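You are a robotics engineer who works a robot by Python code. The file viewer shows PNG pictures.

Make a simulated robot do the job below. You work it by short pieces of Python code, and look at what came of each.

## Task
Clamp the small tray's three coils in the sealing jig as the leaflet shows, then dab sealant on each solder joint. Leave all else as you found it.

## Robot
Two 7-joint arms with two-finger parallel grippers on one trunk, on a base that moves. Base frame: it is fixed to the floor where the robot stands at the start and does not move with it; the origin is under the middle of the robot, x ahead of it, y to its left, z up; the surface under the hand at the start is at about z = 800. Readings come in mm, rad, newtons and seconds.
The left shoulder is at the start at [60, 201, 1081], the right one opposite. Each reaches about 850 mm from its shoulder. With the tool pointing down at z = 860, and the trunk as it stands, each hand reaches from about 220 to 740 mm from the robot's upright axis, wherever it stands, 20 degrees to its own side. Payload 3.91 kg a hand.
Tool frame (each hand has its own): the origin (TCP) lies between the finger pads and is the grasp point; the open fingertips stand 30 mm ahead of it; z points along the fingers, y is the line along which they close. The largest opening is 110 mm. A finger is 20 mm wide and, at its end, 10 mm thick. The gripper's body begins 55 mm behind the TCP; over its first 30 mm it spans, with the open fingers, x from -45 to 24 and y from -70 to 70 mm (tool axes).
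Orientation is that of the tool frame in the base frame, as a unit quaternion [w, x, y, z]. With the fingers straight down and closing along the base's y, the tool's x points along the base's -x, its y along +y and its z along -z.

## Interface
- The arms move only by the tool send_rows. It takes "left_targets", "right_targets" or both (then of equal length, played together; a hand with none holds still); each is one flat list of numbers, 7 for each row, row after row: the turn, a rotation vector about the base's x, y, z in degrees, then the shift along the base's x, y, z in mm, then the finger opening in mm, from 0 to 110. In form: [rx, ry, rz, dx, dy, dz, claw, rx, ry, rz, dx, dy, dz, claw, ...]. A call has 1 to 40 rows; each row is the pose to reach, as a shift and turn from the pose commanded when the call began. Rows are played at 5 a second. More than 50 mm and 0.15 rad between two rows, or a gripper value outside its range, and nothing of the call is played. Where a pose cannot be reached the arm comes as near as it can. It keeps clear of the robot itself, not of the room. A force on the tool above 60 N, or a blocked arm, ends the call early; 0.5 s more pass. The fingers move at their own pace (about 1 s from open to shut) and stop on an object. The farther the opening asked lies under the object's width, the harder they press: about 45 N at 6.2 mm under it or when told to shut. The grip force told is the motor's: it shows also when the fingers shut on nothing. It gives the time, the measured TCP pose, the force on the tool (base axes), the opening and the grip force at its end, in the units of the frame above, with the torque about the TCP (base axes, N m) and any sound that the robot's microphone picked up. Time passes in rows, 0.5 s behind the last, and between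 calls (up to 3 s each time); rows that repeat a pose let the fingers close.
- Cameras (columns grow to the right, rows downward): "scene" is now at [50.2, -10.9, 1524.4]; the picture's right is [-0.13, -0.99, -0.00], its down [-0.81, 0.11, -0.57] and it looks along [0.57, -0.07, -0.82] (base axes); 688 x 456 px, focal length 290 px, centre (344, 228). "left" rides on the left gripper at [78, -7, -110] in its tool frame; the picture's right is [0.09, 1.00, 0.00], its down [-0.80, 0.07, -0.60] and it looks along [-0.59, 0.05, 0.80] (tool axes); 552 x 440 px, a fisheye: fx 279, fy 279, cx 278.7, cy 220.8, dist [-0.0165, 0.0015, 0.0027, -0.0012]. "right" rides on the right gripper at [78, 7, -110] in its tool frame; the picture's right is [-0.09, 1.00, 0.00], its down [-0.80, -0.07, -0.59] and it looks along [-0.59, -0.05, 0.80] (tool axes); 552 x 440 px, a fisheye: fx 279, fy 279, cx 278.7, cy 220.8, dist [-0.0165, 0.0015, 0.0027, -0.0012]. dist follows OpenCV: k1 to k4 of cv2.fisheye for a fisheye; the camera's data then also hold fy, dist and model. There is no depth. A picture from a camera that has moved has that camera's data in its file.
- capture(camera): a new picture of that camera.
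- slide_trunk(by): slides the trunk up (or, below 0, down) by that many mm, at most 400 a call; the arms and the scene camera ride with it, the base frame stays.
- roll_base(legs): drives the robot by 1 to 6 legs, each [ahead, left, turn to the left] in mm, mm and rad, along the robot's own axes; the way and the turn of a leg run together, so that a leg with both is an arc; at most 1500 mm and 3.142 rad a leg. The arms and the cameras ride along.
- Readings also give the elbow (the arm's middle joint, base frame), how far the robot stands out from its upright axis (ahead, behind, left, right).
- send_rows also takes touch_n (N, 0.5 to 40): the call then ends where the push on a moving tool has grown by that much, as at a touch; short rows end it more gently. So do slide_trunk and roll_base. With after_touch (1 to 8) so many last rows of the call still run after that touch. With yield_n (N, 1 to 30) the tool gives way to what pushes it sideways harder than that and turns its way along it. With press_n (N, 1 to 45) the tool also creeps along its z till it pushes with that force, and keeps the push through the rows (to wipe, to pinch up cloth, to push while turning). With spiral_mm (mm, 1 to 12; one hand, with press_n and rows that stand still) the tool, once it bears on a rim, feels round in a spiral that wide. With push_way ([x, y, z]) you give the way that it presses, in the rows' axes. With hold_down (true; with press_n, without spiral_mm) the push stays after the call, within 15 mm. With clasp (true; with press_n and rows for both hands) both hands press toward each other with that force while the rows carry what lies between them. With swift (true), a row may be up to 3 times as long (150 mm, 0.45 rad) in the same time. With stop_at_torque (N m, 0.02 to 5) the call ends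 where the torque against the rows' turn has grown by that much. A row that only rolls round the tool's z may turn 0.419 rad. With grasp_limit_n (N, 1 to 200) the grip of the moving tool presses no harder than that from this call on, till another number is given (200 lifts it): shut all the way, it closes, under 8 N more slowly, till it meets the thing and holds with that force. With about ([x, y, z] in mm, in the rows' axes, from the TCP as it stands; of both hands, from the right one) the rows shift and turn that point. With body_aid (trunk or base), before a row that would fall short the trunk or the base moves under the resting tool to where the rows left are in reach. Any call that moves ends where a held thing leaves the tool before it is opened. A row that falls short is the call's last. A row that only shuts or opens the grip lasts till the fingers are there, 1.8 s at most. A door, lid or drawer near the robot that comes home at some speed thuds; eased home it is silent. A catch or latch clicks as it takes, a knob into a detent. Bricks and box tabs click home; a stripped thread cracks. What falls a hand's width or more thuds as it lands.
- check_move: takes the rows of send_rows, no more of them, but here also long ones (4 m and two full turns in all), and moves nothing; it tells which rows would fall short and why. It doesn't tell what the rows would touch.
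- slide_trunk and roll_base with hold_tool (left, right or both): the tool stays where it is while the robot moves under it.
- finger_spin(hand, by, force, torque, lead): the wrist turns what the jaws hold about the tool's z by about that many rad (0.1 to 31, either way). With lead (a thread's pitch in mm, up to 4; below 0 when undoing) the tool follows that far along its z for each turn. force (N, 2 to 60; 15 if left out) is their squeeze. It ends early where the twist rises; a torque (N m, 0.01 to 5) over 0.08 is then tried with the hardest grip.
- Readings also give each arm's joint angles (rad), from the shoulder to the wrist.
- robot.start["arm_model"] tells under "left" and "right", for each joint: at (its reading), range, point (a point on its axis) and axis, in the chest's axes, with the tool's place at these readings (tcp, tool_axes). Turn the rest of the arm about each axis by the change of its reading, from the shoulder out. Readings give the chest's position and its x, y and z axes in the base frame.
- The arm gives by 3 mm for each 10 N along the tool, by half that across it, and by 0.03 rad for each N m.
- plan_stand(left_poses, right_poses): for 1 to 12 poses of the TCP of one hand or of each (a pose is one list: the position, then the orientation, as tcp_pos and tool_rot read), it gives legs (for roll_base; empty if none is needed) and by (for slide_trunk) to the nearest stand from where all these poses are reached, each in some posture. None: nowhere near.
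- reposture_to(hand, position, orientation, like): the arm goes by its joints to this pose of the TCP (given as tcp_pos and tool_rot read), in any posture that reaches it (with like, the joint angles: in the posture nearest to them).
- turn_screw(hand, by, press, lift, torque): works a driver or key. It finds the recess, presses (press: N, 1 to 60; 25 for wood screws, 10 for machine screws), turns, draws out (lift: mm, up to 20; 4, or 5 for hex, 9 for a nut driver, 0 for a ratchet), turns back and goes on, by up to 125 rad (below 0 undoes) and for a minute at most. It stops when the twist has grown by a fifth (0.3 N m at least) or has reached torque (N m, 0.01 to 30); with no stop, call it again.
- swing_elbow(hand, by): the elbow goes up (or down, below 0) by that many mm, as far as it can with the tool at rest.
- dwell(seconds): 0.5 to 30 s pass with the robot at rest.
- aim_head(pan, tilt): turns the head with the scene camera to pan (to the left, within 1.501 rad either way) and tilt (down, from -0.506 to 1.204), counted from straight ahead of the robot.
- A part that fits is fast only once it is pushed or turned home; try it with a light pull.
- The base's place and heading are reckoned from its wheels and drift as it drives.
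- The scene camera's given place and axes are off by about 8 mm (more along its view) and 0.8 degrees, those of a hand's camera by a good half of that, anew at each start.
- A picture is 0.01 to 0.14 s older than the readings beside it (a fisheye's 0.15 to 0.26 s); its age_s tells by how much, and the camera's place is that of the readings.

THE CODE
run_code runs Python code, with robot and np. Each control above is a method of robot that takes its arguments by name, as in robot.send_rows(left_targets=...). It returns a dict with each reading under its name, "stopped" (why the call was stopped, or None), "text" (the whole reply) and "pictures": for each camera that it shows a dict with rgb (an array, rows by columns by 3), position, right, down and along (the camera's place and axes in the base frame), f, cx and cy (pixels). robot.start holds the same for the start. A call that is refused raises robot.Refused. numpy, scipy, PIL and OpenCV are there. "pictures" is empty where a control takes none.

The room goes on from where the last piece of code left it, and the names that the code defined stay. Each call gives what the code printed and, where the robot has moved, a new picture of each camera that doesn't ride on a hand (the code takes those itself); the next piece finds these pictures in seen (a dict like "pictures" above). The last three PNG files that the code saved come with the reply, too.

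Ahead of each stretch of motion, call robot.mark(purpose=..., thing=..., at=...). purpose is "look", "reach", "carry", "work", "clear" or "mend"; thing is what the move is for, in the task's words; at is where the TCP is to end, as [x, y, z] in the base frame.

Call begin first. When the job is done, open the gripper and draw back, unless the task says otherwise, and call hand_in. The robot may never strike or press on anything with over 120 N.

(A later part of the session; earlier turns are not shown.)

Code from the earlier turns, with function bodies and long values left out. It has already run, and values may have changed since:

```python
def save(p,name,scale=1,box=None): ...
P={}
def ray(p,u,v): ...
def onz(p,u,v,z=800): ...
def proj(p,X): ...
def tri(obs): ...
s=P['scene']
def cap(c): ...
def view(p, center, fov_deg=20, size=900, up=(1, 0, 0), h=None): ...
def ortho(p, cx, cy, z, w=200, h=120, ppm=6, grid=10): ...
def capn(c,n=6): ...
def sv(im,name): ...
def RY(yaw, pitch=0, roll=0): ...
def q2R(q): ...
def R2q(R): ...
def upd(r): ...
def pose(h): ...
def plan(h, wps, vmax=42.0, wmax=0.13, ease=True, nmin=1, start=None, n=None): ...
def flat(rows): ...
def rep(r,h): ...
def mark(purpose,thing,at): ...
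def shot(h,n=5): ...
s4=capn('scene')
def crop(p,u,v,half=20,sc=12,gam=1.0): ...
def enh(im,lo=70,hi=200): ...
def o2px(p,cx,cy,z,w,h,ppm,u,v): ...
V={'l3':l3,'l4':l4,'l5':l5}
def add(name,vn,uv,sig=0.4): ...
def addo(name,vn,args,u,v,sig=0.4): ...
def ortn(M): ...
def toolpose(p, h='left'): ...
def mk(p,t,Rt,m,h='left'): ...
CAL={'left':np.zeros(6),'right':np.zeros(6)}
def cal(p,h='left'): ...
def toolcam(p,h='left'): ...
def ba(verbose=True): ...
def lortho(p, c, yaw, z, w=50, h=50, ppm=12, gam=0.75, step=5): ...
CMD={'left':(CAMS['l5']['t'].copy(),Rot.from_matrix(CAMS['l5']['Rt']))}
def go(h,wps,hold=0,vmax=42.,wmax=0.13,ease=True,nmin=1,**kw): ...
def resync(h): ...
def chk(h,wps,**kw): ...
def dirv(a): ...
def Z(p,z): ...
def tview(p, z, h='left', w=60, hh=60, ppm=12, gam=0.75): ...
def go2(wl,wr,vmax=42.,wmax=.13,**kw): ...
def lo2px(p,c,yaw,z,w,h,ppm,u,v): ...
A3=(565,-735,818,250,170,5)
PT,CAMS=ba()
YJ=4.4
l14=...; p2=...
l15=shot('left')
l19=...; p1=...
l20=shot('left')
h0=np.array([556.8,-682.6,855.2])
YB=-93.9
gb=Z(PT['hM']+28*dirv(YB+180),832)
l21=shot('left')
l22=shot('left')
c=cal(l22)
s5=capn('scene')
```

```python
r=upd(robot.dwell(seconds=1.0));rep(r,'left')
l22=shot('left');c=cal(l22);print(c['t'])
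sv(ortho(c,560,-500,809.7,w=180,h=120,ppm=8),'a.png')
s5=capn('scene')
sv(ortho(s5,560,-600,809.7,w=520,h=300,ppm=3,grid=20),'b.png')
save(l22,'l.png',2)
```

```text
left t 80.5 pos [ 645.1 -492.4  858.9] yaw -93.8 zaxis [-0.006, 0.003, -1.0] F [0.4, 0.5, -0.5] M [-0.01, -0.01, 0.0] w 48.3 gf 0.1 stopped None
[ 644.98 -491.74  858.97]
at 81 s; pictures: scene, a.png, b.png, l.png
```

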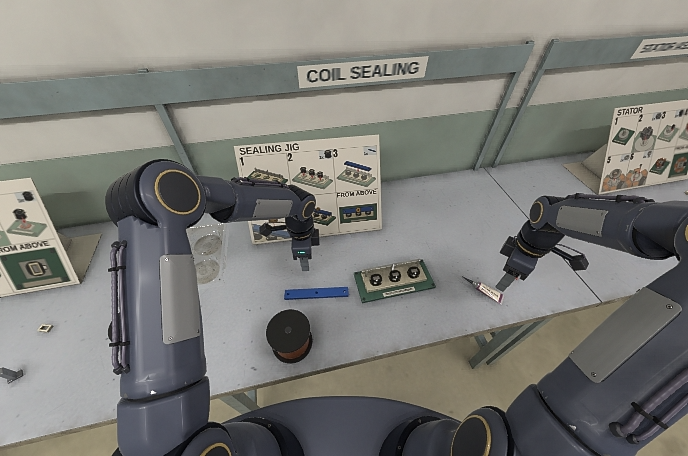

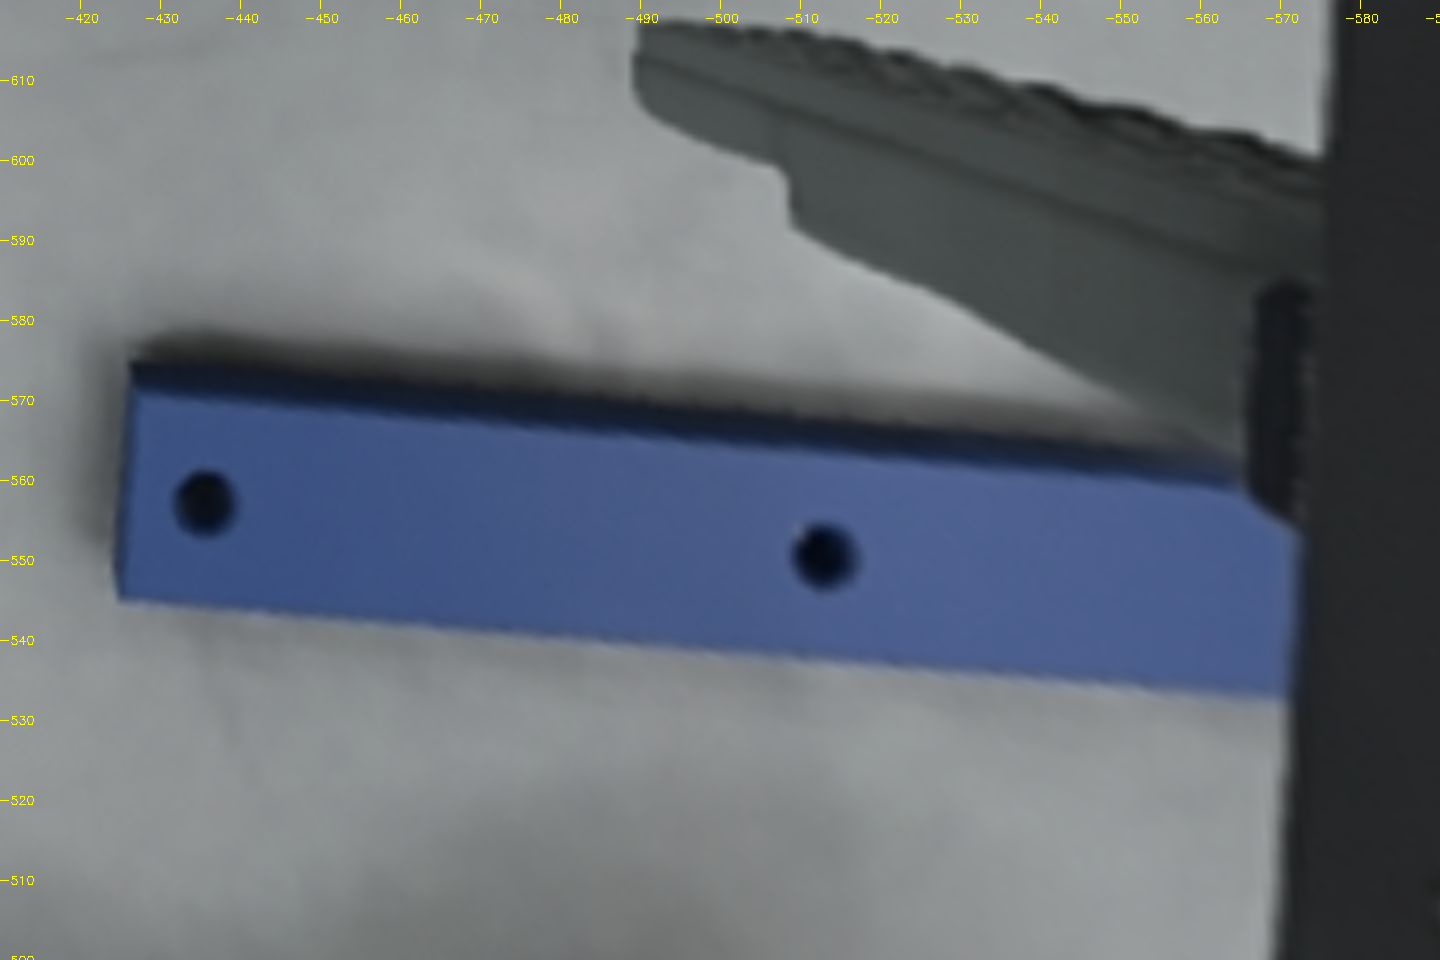

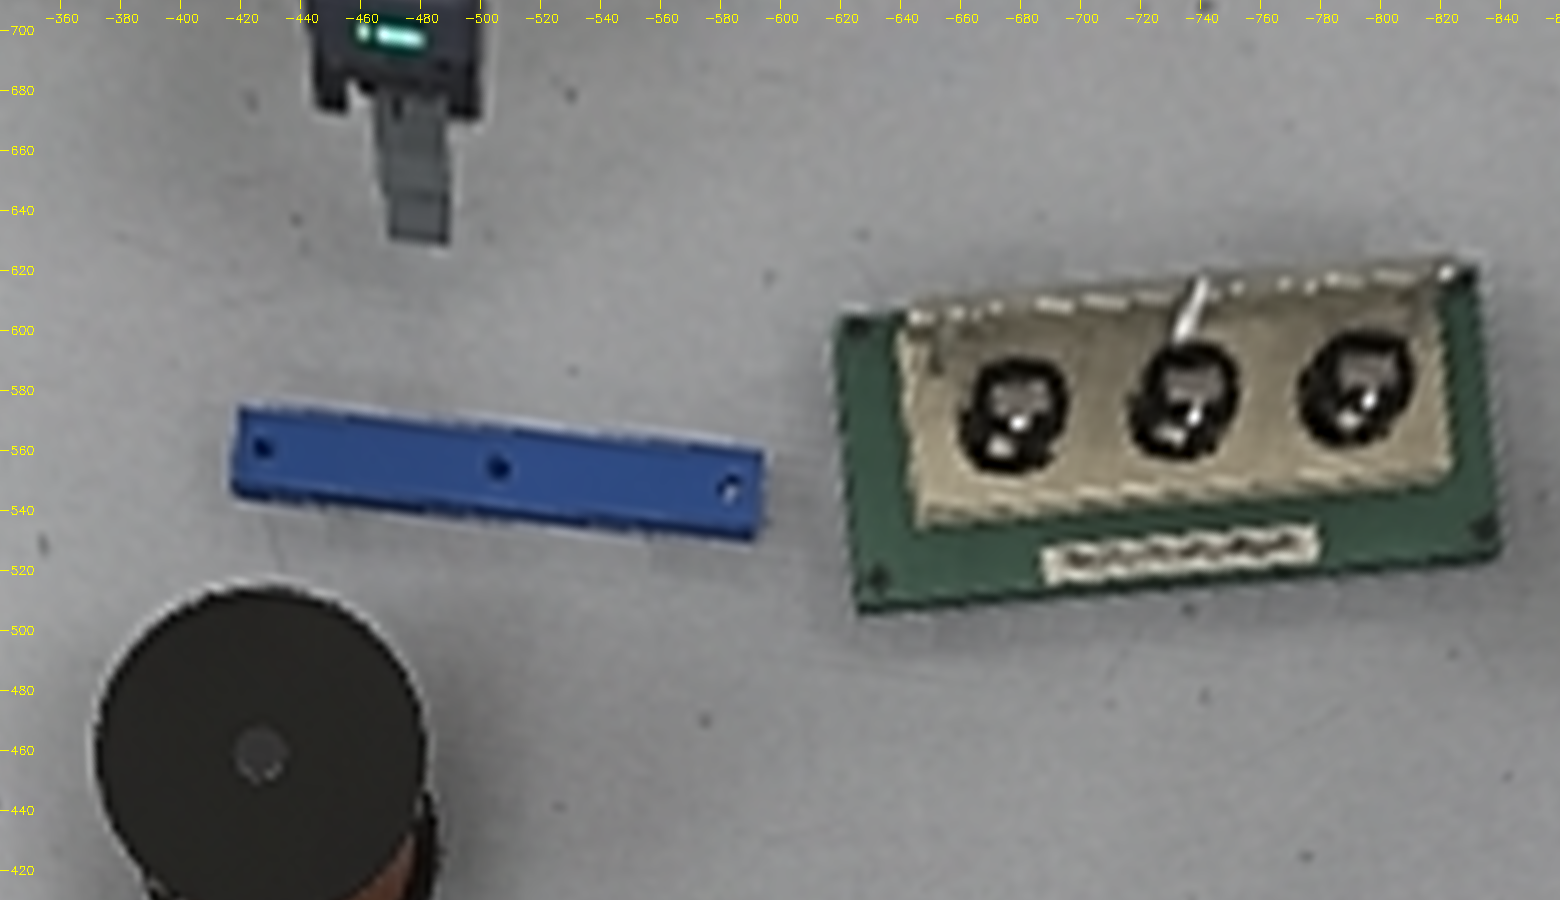

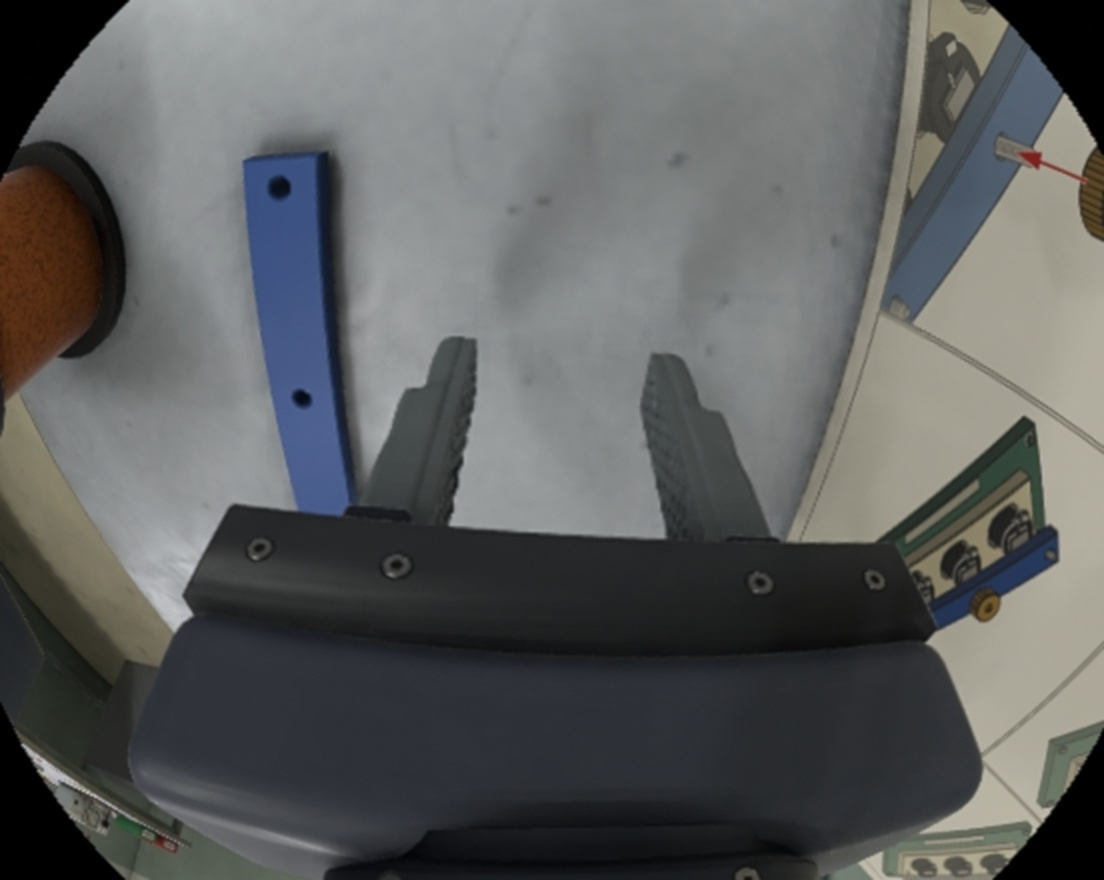

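```python
print('hub',onz(CAMS['l3'],349.5,3,892),'rim',[onz(CAMS['l3'],u/2,v/2,892) for u,v in [(700,136),(832,25),(551,25),(610,108)]])
print('foot',[onz(c,u/2,v/2,804) for u,v in [(124,260),(100,335),(95,175)]])
V.update(l14=l14,l15=l15,l19=l19,l20=l20)
add('stud','l14',(280.9,237.6),.4);add('stud','l15',(275.8,254.4),.4);add('stud','l19',(180.8,225.6),.5);add('stud','l20',(176.9,245.1),.4)
add('pin1','l14',(398.5,237.3),.5);add('pin1','l15',(402.8,252.5),.5)
# pocket 1 centre and the nest's corner as further ties
add('p1','l14',lo2px(cal(l14),p2,YJ,820,160,70,10,240,340),.4);add('p1','l15',lo2px(cal(l15),p2,YJ,820,160,70,10,244,350),.4)
add('nc','l19',lo2px(cal(l19),p1,YJ,820,160,70,10,486,586),.5);add('nc','l20',lo2px(cal(l20),p1,YJ,820,160,70,10,487,585),.5);add('nc','l3',o2px(CAMS['l3'],*A3,217,600),.6)
PT,CAMS=ba(False)
for n in ('stud','pin1','p1','p2','nc'): print(n,PT[n])
print(CAL['left'][:3],np.degrees(CAL['left'][3:]))
```

```text
hub [ 429.63 -446.38  892.  ] rim [array([ 475.19, -446.18,  892.  ]), array([ 429.56, -399.36,  892.  ]), array([ 437.22, -493.14,  892.  ]), array([ 466.17, -475.79,  892.  ])]
foot [array([ 478.44, -453.06,  804.  ]), array([ 450.36, -483.55,  804.  ]), array([ 472.15, -416.99,  804.  ])]
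stud [ 581.74 -736.19  858.76]
pin1 [ 575.78 -658.65  851.36]
p1 [ 556.34 -682.33  820.35]
p2 [ 560.61 -738.02  820.16]
nc [ 530.27 -652.56  819.91]
[ 2.98 -2.03 -1.3 ] [-0.33 -0.42 -0.17]
at 81 s; pictures: none, as the robot has not moved
```

```python
YB=-94.9
hM=np.array([550.4,-513.1,809.7])
gb=Z(hM+28*dirv(YB),832)
mark("reach","clamp bar",gb)
r=go('left',[(Z(gb+[14,8,0],858),RY(YB),48),(Z(gb+[0.5,0,0],848),RY(YB),48)],vmax=28,hold=0)
l23=shot('left');c=cal(l23);print(c['t'],gb)
sv(lortho(c,hM,YB+90,809.7,w=200,h=70,ppm=8,gam=.8),'a.png')
```

```text
left t 82.6 pos [ 546.7 -540.   849.2] yaw -94.8 zaxis [-0.006, 0.003, -1.0] F [-0.3, -0.3, 0.4] M [-0.01, 0.01, 0.0] w 49.3 gf 0.0 stopped None
   ["left joints allow a turn about the tool's z of: [2.618, -4.887]"]
   meas-cmd [-1.81  1.    1.2 ] [0.18 0.32 0.12]
[ 546.92 -540.33  849.81] [ 548.01 -541.    832.  ]
at 83 s; pictures: scene, a.png
```

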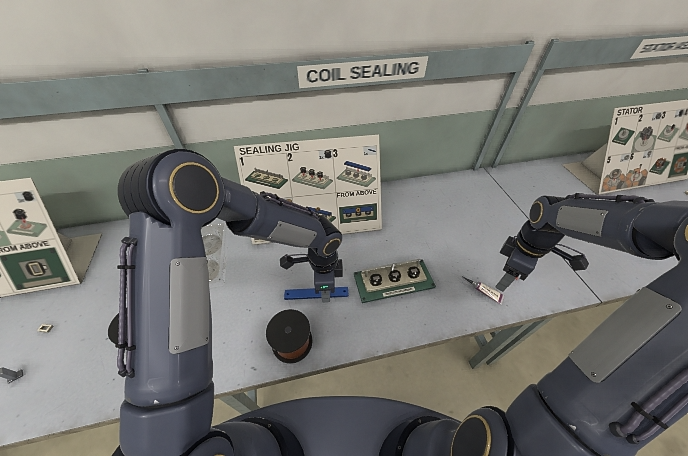

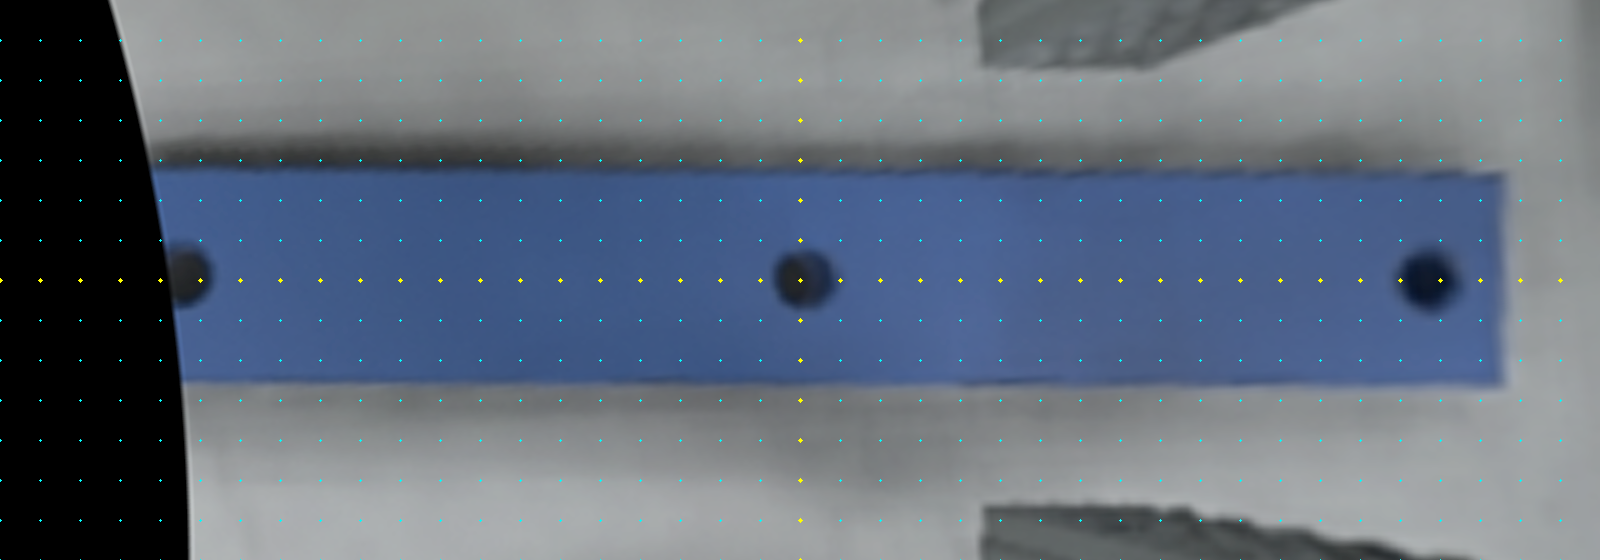

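```python
g=np.array([549.5,-541.8,831.3])
r=go('left',[(g,RY(YB),48)],vmax=6)
r=go('left',[(g,RY(YB),10)],grasp_limit_n=35)
l24=shot('left');print(cal(l24)['t'])
a=np.rot90(tview(l24,22.3,w=60,hh=170,ppm=8),-1).copy()
sv(a,'a.png')
if 24<r['left_gripper_width']<28:
    YC=YJ-90
    stud=PT['stud'].copy()
    h=Z(stud+28*dirv(YC),897)
    mark("carry","clamp bar onto the jig's stud and pins",Z(h,868))
    r=go('left',[(Z(g,850),RY(YB),10),([553,-560,900],RY(YB+1),10),([580,-735,912],RY(YC-.5),10),(h+[0.5,0.5,0],RY(YC),10)],vmax=36)
    l25=shot('left');c=cal(l25);print(c['t'],h)
    save(l25,'l.png',2)
    b=np.rot90(tview(l25,22.3,w=60,hh=170,ppm=8),-1).copy()
    sv(np.vstack([a,b]),'a.png')
    sv(lortho(c,Z(stud,0)+25*dirv(YC),YJ,820,w=200,h=120,ppm=8,gam=.8),'b.png')
```

```text
left t 84.4 pos [ 548.6 -542.   832.5] yaw -94.6 zaxis [-0.002, -0.004, -1.0] F [0.1, -0.5, 0.0] M [-0.05, 0.01, -0.03] w 52.1 gf 0.1 stopped None
   ["left joints allow a turn about the tool's z of: [2.618, -4.887]"]
   meas-cmd [-0.9 -0.2  1.2] [-0.24  0.09  0.28]
left t 85.9 pos [ 548.7 -542.   833.6] yaw -94.8 zaxis [-0.008, 0.0, -1.0] F [-0.2, -0.2, 1.8] M [-0.02, -0.03, -0.04] w 26.0 gf 31.3 stopped None
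   ["left joints allow a turn about the tool's z of: [2.618, -4.887]"]
   meas-cmd [-0.8 -0.2  2.3] [0.02 0.49 0.12]
[ 548.53 -541.92  833.27]
left t 88.4 pos [ 582.9 -764.9  898.2] yaw -85.8 zaxis [-0.003, -0.003, -1.0] F [-0.4, -0.4, -1.1] M [-0.04, -0.04, -0.01] w 26.0 gf 30.9 stopped None
   ["left joints allow a turn about the tool's z of: [2.618, -3.84]"]
   meas-cmd [-1.49 -1.3   1.2 ] [-0.17  0.16 -0.19]
[ 583.7  -764.55  898.27] [ 583.89 -764.1   897.  ]
at 88 s; pictures: scene, l.png, a.png, b.png
```

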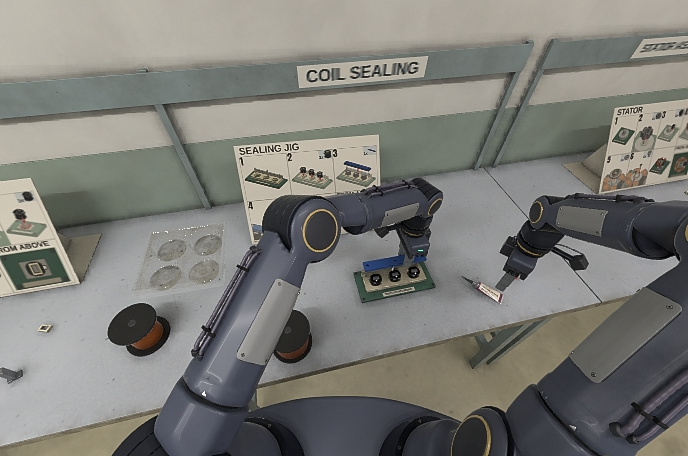

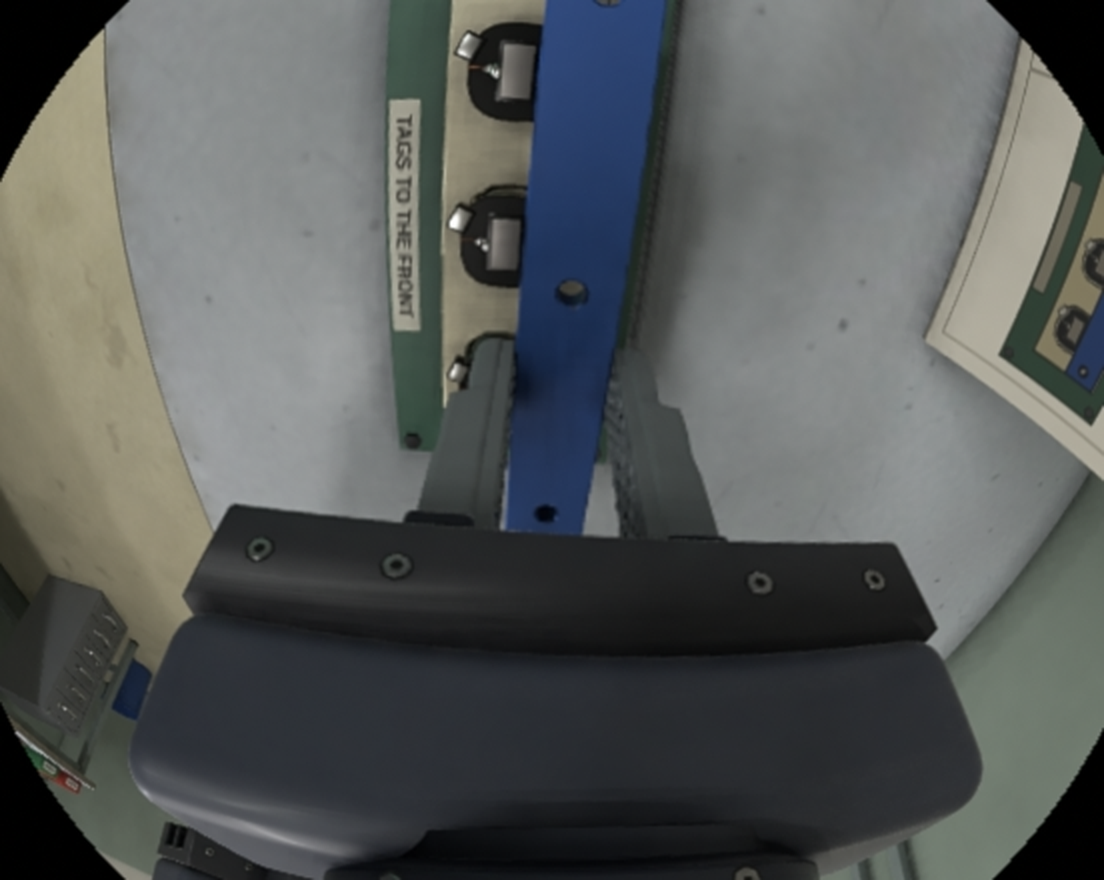

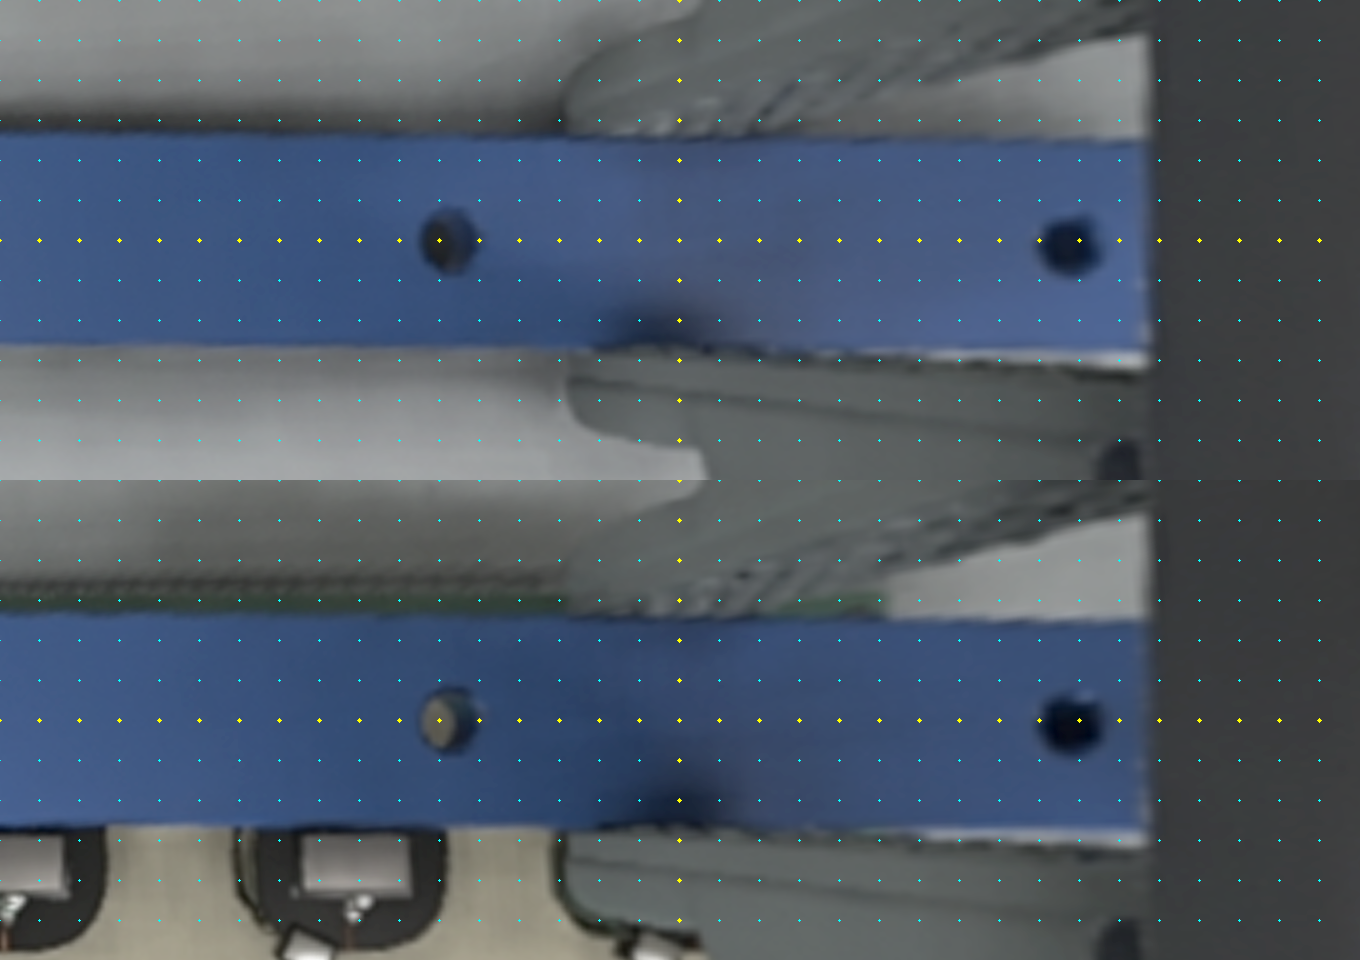

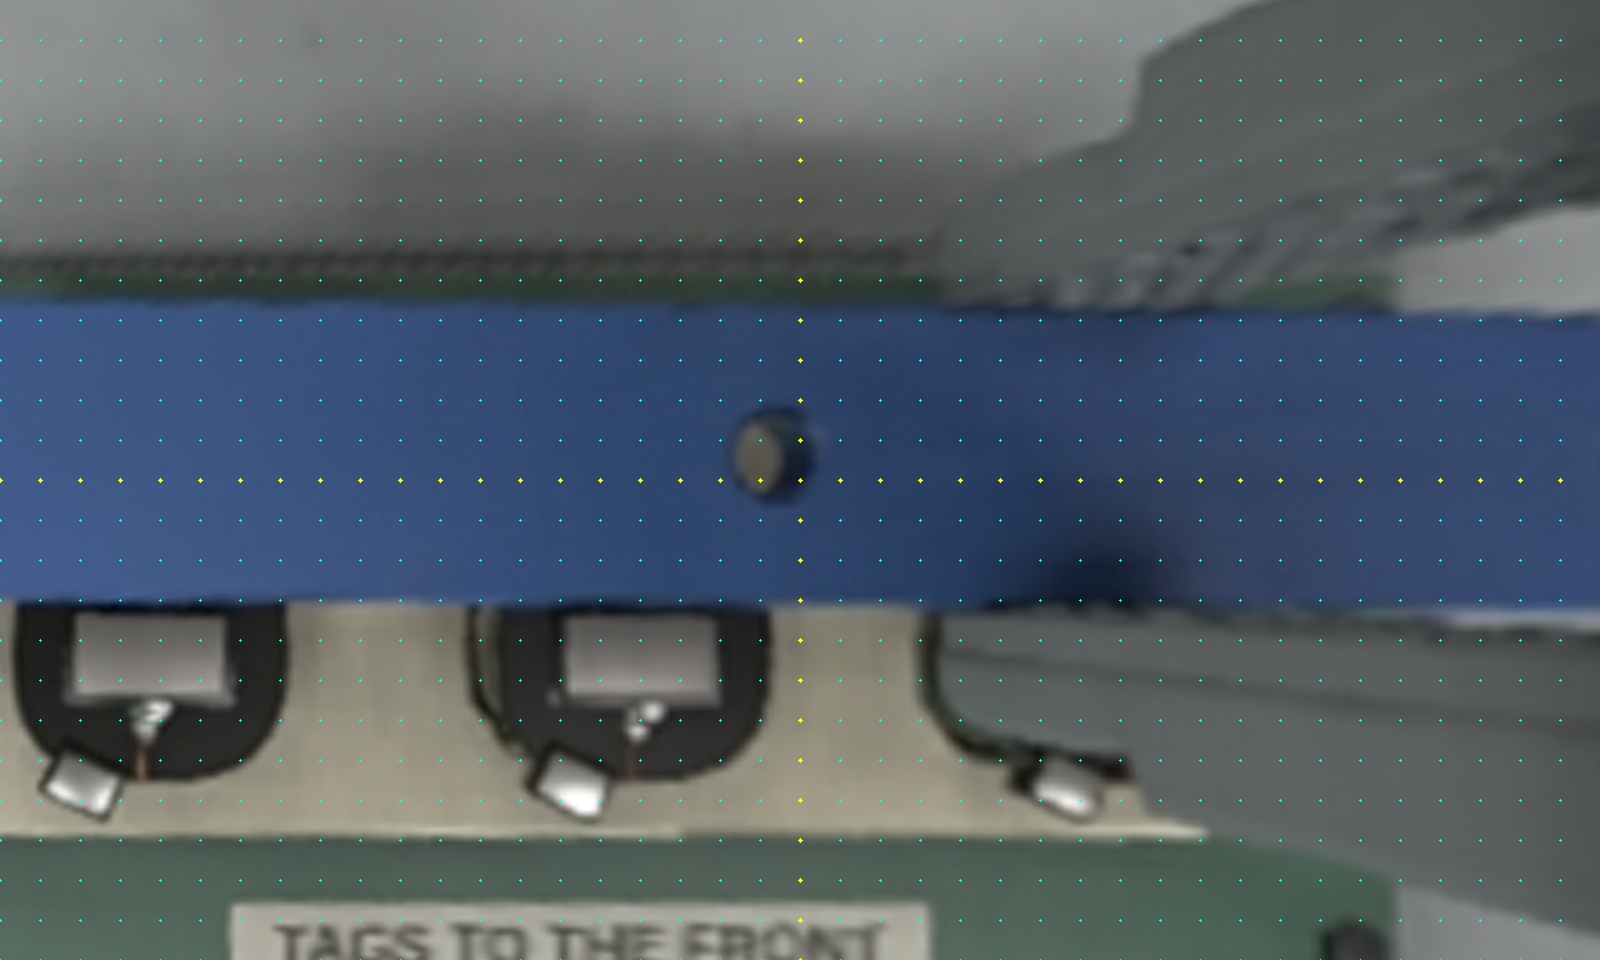

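```python
sv(lortho(cal(l25),[521,-755],YJ,810.5,w=200,h=40,ppm=8,gam=.8,step=0),'a.png')
for n in ('lb1','lb2','lb3','lb4','boltFR'):
    d=PT[n]-[521,-755,0];print(n,PT[n],800+8*d@dirv(YJ-90),160-8*d@dirv(YJ))
```

```text
lb1 [ 522.61 -694.71  810.73] 320.12489177070586 110.1781245328246
lb2 [ 529.57 -786.31  811.03] 1055.0157473938584 110.86740185084159
lb3 [ 518.6  -787.18  810.69] 1055.2077786035998 198.93265268125793
lb4 [ 511.41 -695.63  810.42] 320.577088013239 200.0874348705462
boltFR [ 528.17 -841.59  810.53] 1495.1125171911394 155.95441996415758
at 88 s; pictures: a.png
```

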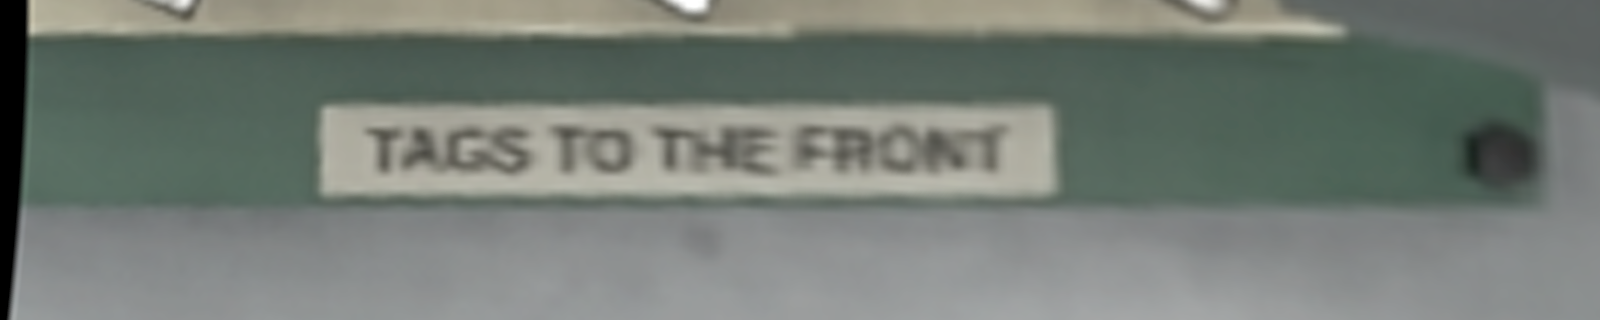

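```python
YC=-85.2
r=go('left',[([585.2,-763.7,893],RY(YC),10),([585.2,-763.7,864],RY(YC),10)],vmax=1.3,ease=False,touch_n=4.5)
l26=shot('left');c=cal(l26);print(c['t'])
save(l26,'l.png',2)
sv(np.rot90(tview(l26,23.3,w=80,hh=190,ppm=8),-1).copy(),'a.png')
```

```text
left t 94.2 pos [ 584.4 -764.5  868.8] yaw -85.2 zaxis [-0.006, -0.0, -1.0] F [0.5, -0.2, -0.7] M [-0.1, -0.03, -0.01] w 26.0 gf 31.5 stopped stopped in row 26 (left hand): the force on the tool changed by as much as was asked; the commanded pose now lies on the row's line, as far along as the tool got
   ["left joints allow a turn about the tool's z of: [2.618, -3.84]", "stopped in row 26 (left hand): the force on the tool changed by as much as was asked; the commanded pose now lies on the row's line, as far along as the tool got"]
[ 584.85 -763.85  869.42]
at 94 s; pictures: scene, l.png, a.png
```

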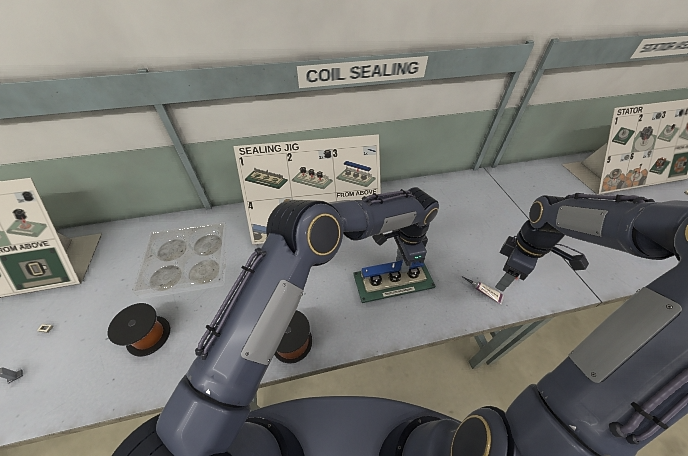

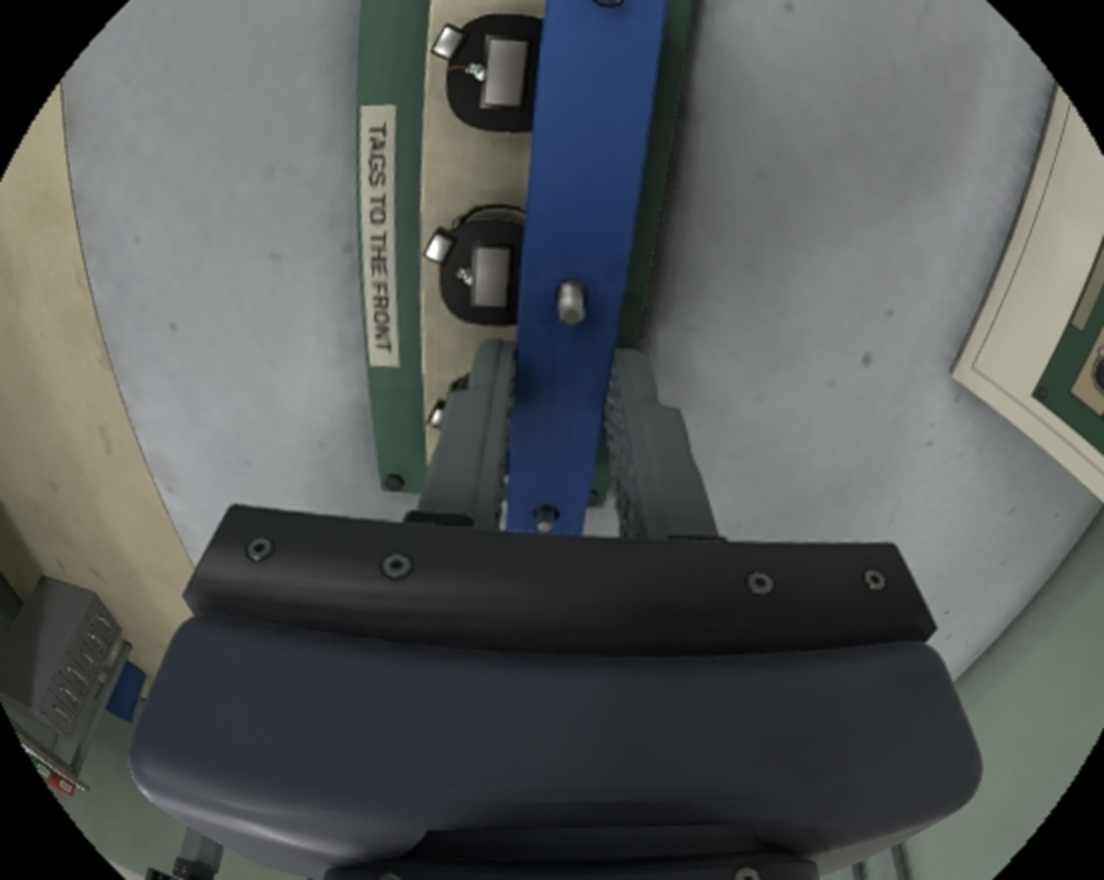

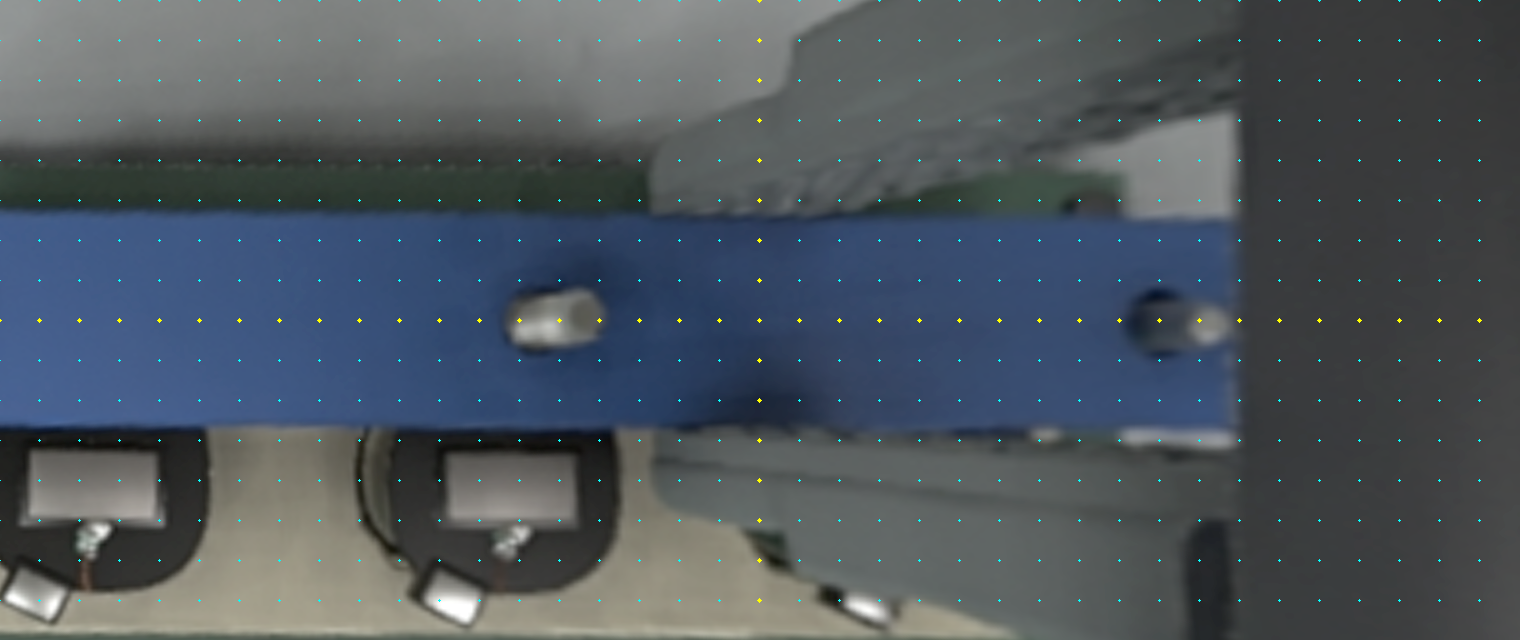

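```python
sv(view(CAMS['l4'],onz(CAMS['l4'],491,300,805),22,800,up=(0,0,1))['rgb'],'a.png')
print(onz(CAMS['l4'],490.5,305.5,807))
L0=dict(P['left']);L0['tcp']=(np.array(robot.start['left_tcp_pos']),q2R(robot.start['left_tool_rot']));c0=cal(L0)
print('nut',onz(c0,447,134,812),'spool1',onz(c0,99.5,201,880),'spool1 now',onz(CAMS['l4'],506,187.5,880))
sv(ortho(c0,450,270,812,w=260,h=200,ppm=5),'b.png')
sv(ortho(s,470,400,805,w=600,h=400,ppm=2,grid=50),'c.png')
```

```text
[410.69 280.55 807.  ]
nut [417.03 272.72 812.  ] spool1 [496.02 -87.52 880.  ] spool1 now [491.42 -86.86 880.  ]
at 94 s; pictures: a.png, b.png, c.png
```

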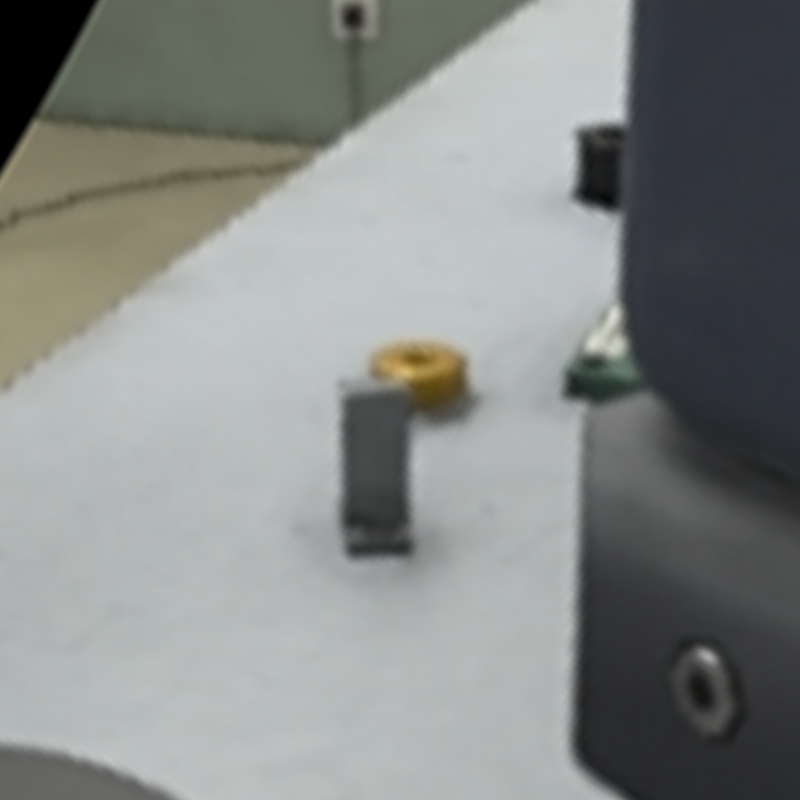

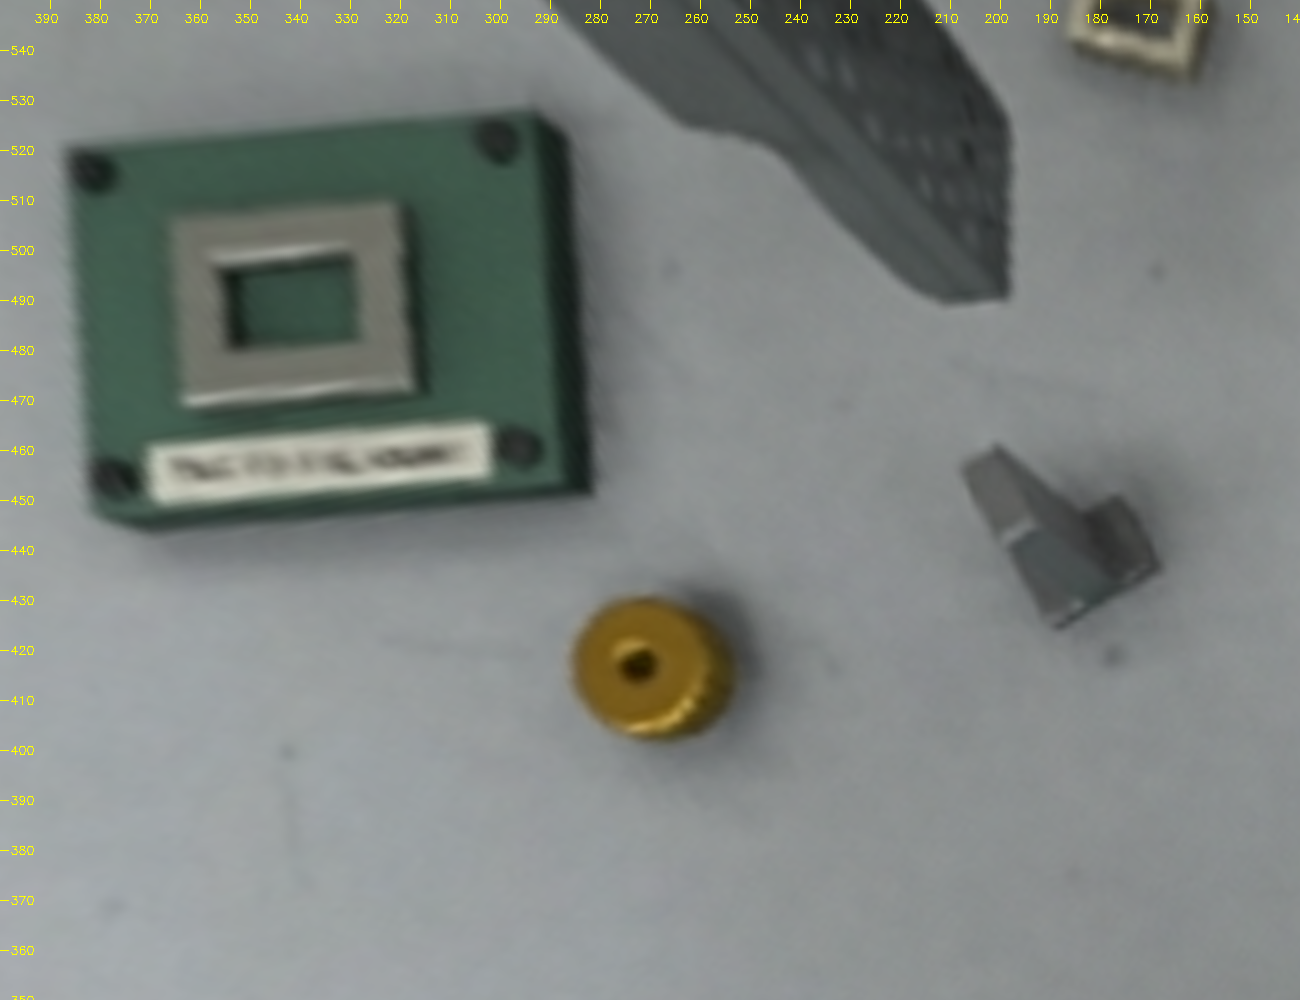

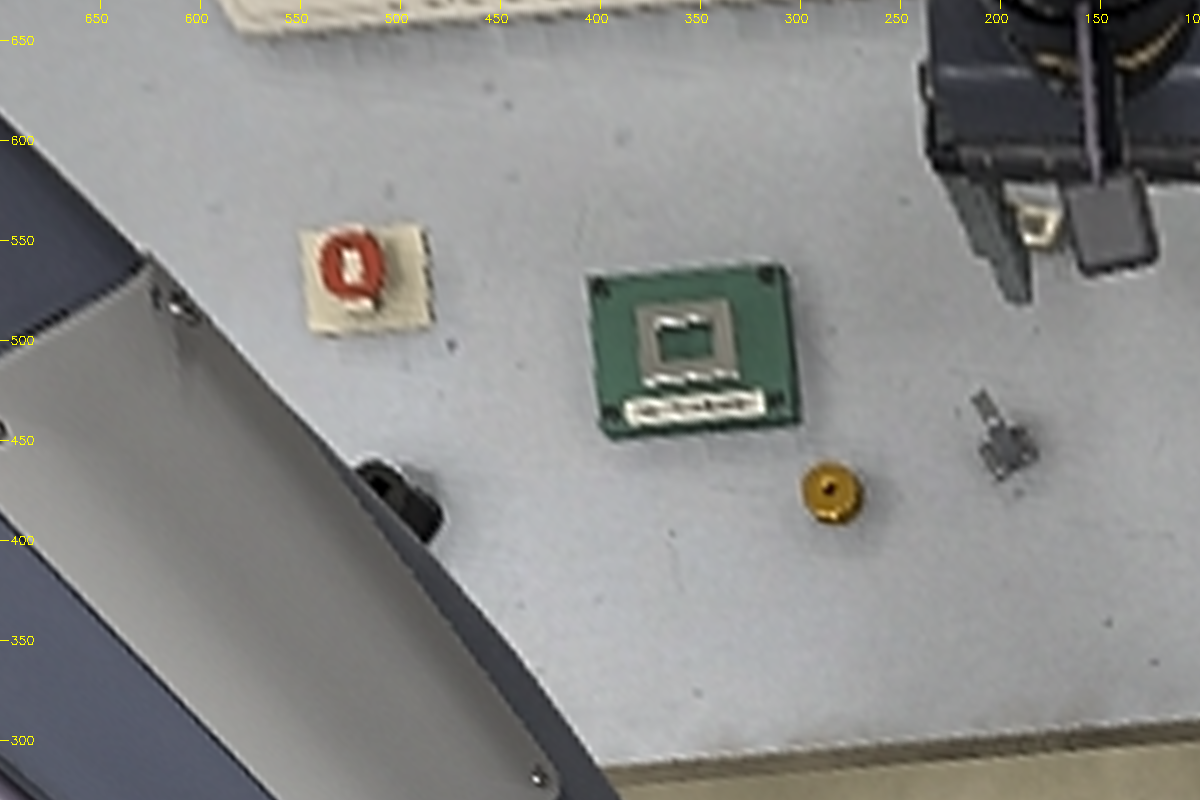

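```python
h0=np.array([585.2,-763.9,868.7]);CMD['left']=(h0,RY(YC))
nut=np.array([409.,272,812]);YN=20.
W=[(Z(h0,890),RY(YC),40),([578,-730,925],RY(YC+4),42),([530,-400,950],RY(-45),44),([470,-60,950],RY(-10),44),([420,215,925],RY(16),44),(Z(nut,868),RY(YN),44)]
chk('left',W+[(Z(nut,832),RY(YN),44)])
mark("clear","clamp bar",Z(h0,890))
r=go('left',[(h0,RY(YC),40)])
mark("reach","brass nut",Z(nut,833))
r=go('left',W,vmax=46)
l27=shot('left');c=cal(l27);print(c['t'])
save(l27,'l.png',2)
sv(lortho(c,nut,YN,812,w=100,h=80,ppm=10,gam=.9),'a.png')
s6=capn('scene');sv(ortho(s6,560,-735,840,w=260,h=140,ppm=5,grid=20),'b.png')
```

```text
29 rows
every row is in reach
left t 94.7 pos [ 584.1 -764.4  869. ] yaw -85.2 zaxis [-0.006, -0.0, -1.0] F [0.5, -0.1, -0.1] M [-0.02, 0.01, 0.02] w 40.3 gf 0.1 stopped None
   ["left joints allow a turn about the tool's z of: [2.618, -3.84]"]
   meas-cmd [-1.1 -0.5  0.3] [-0.01  0.32 -0.02]
left t 101.0 pos [409.  271.2 867.9] yaw 20.0 zaxis [0.005, -0.003, -1.0] F [-0.3, 1.0, 0.0] M [0.01, -0.01, 0.02] w 43.7 gf 0.0 stopped None
   ["left joints allow a turn about the tool's z of: [2.094, -3.84]"]
   meas-cmd [ 0.  -0.8 -0.1] [-0.19 -0.27  0.04]
[409.28 271.01 868.24]
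at 101 s; pictures: scene, l.png, a.png, b.png
```

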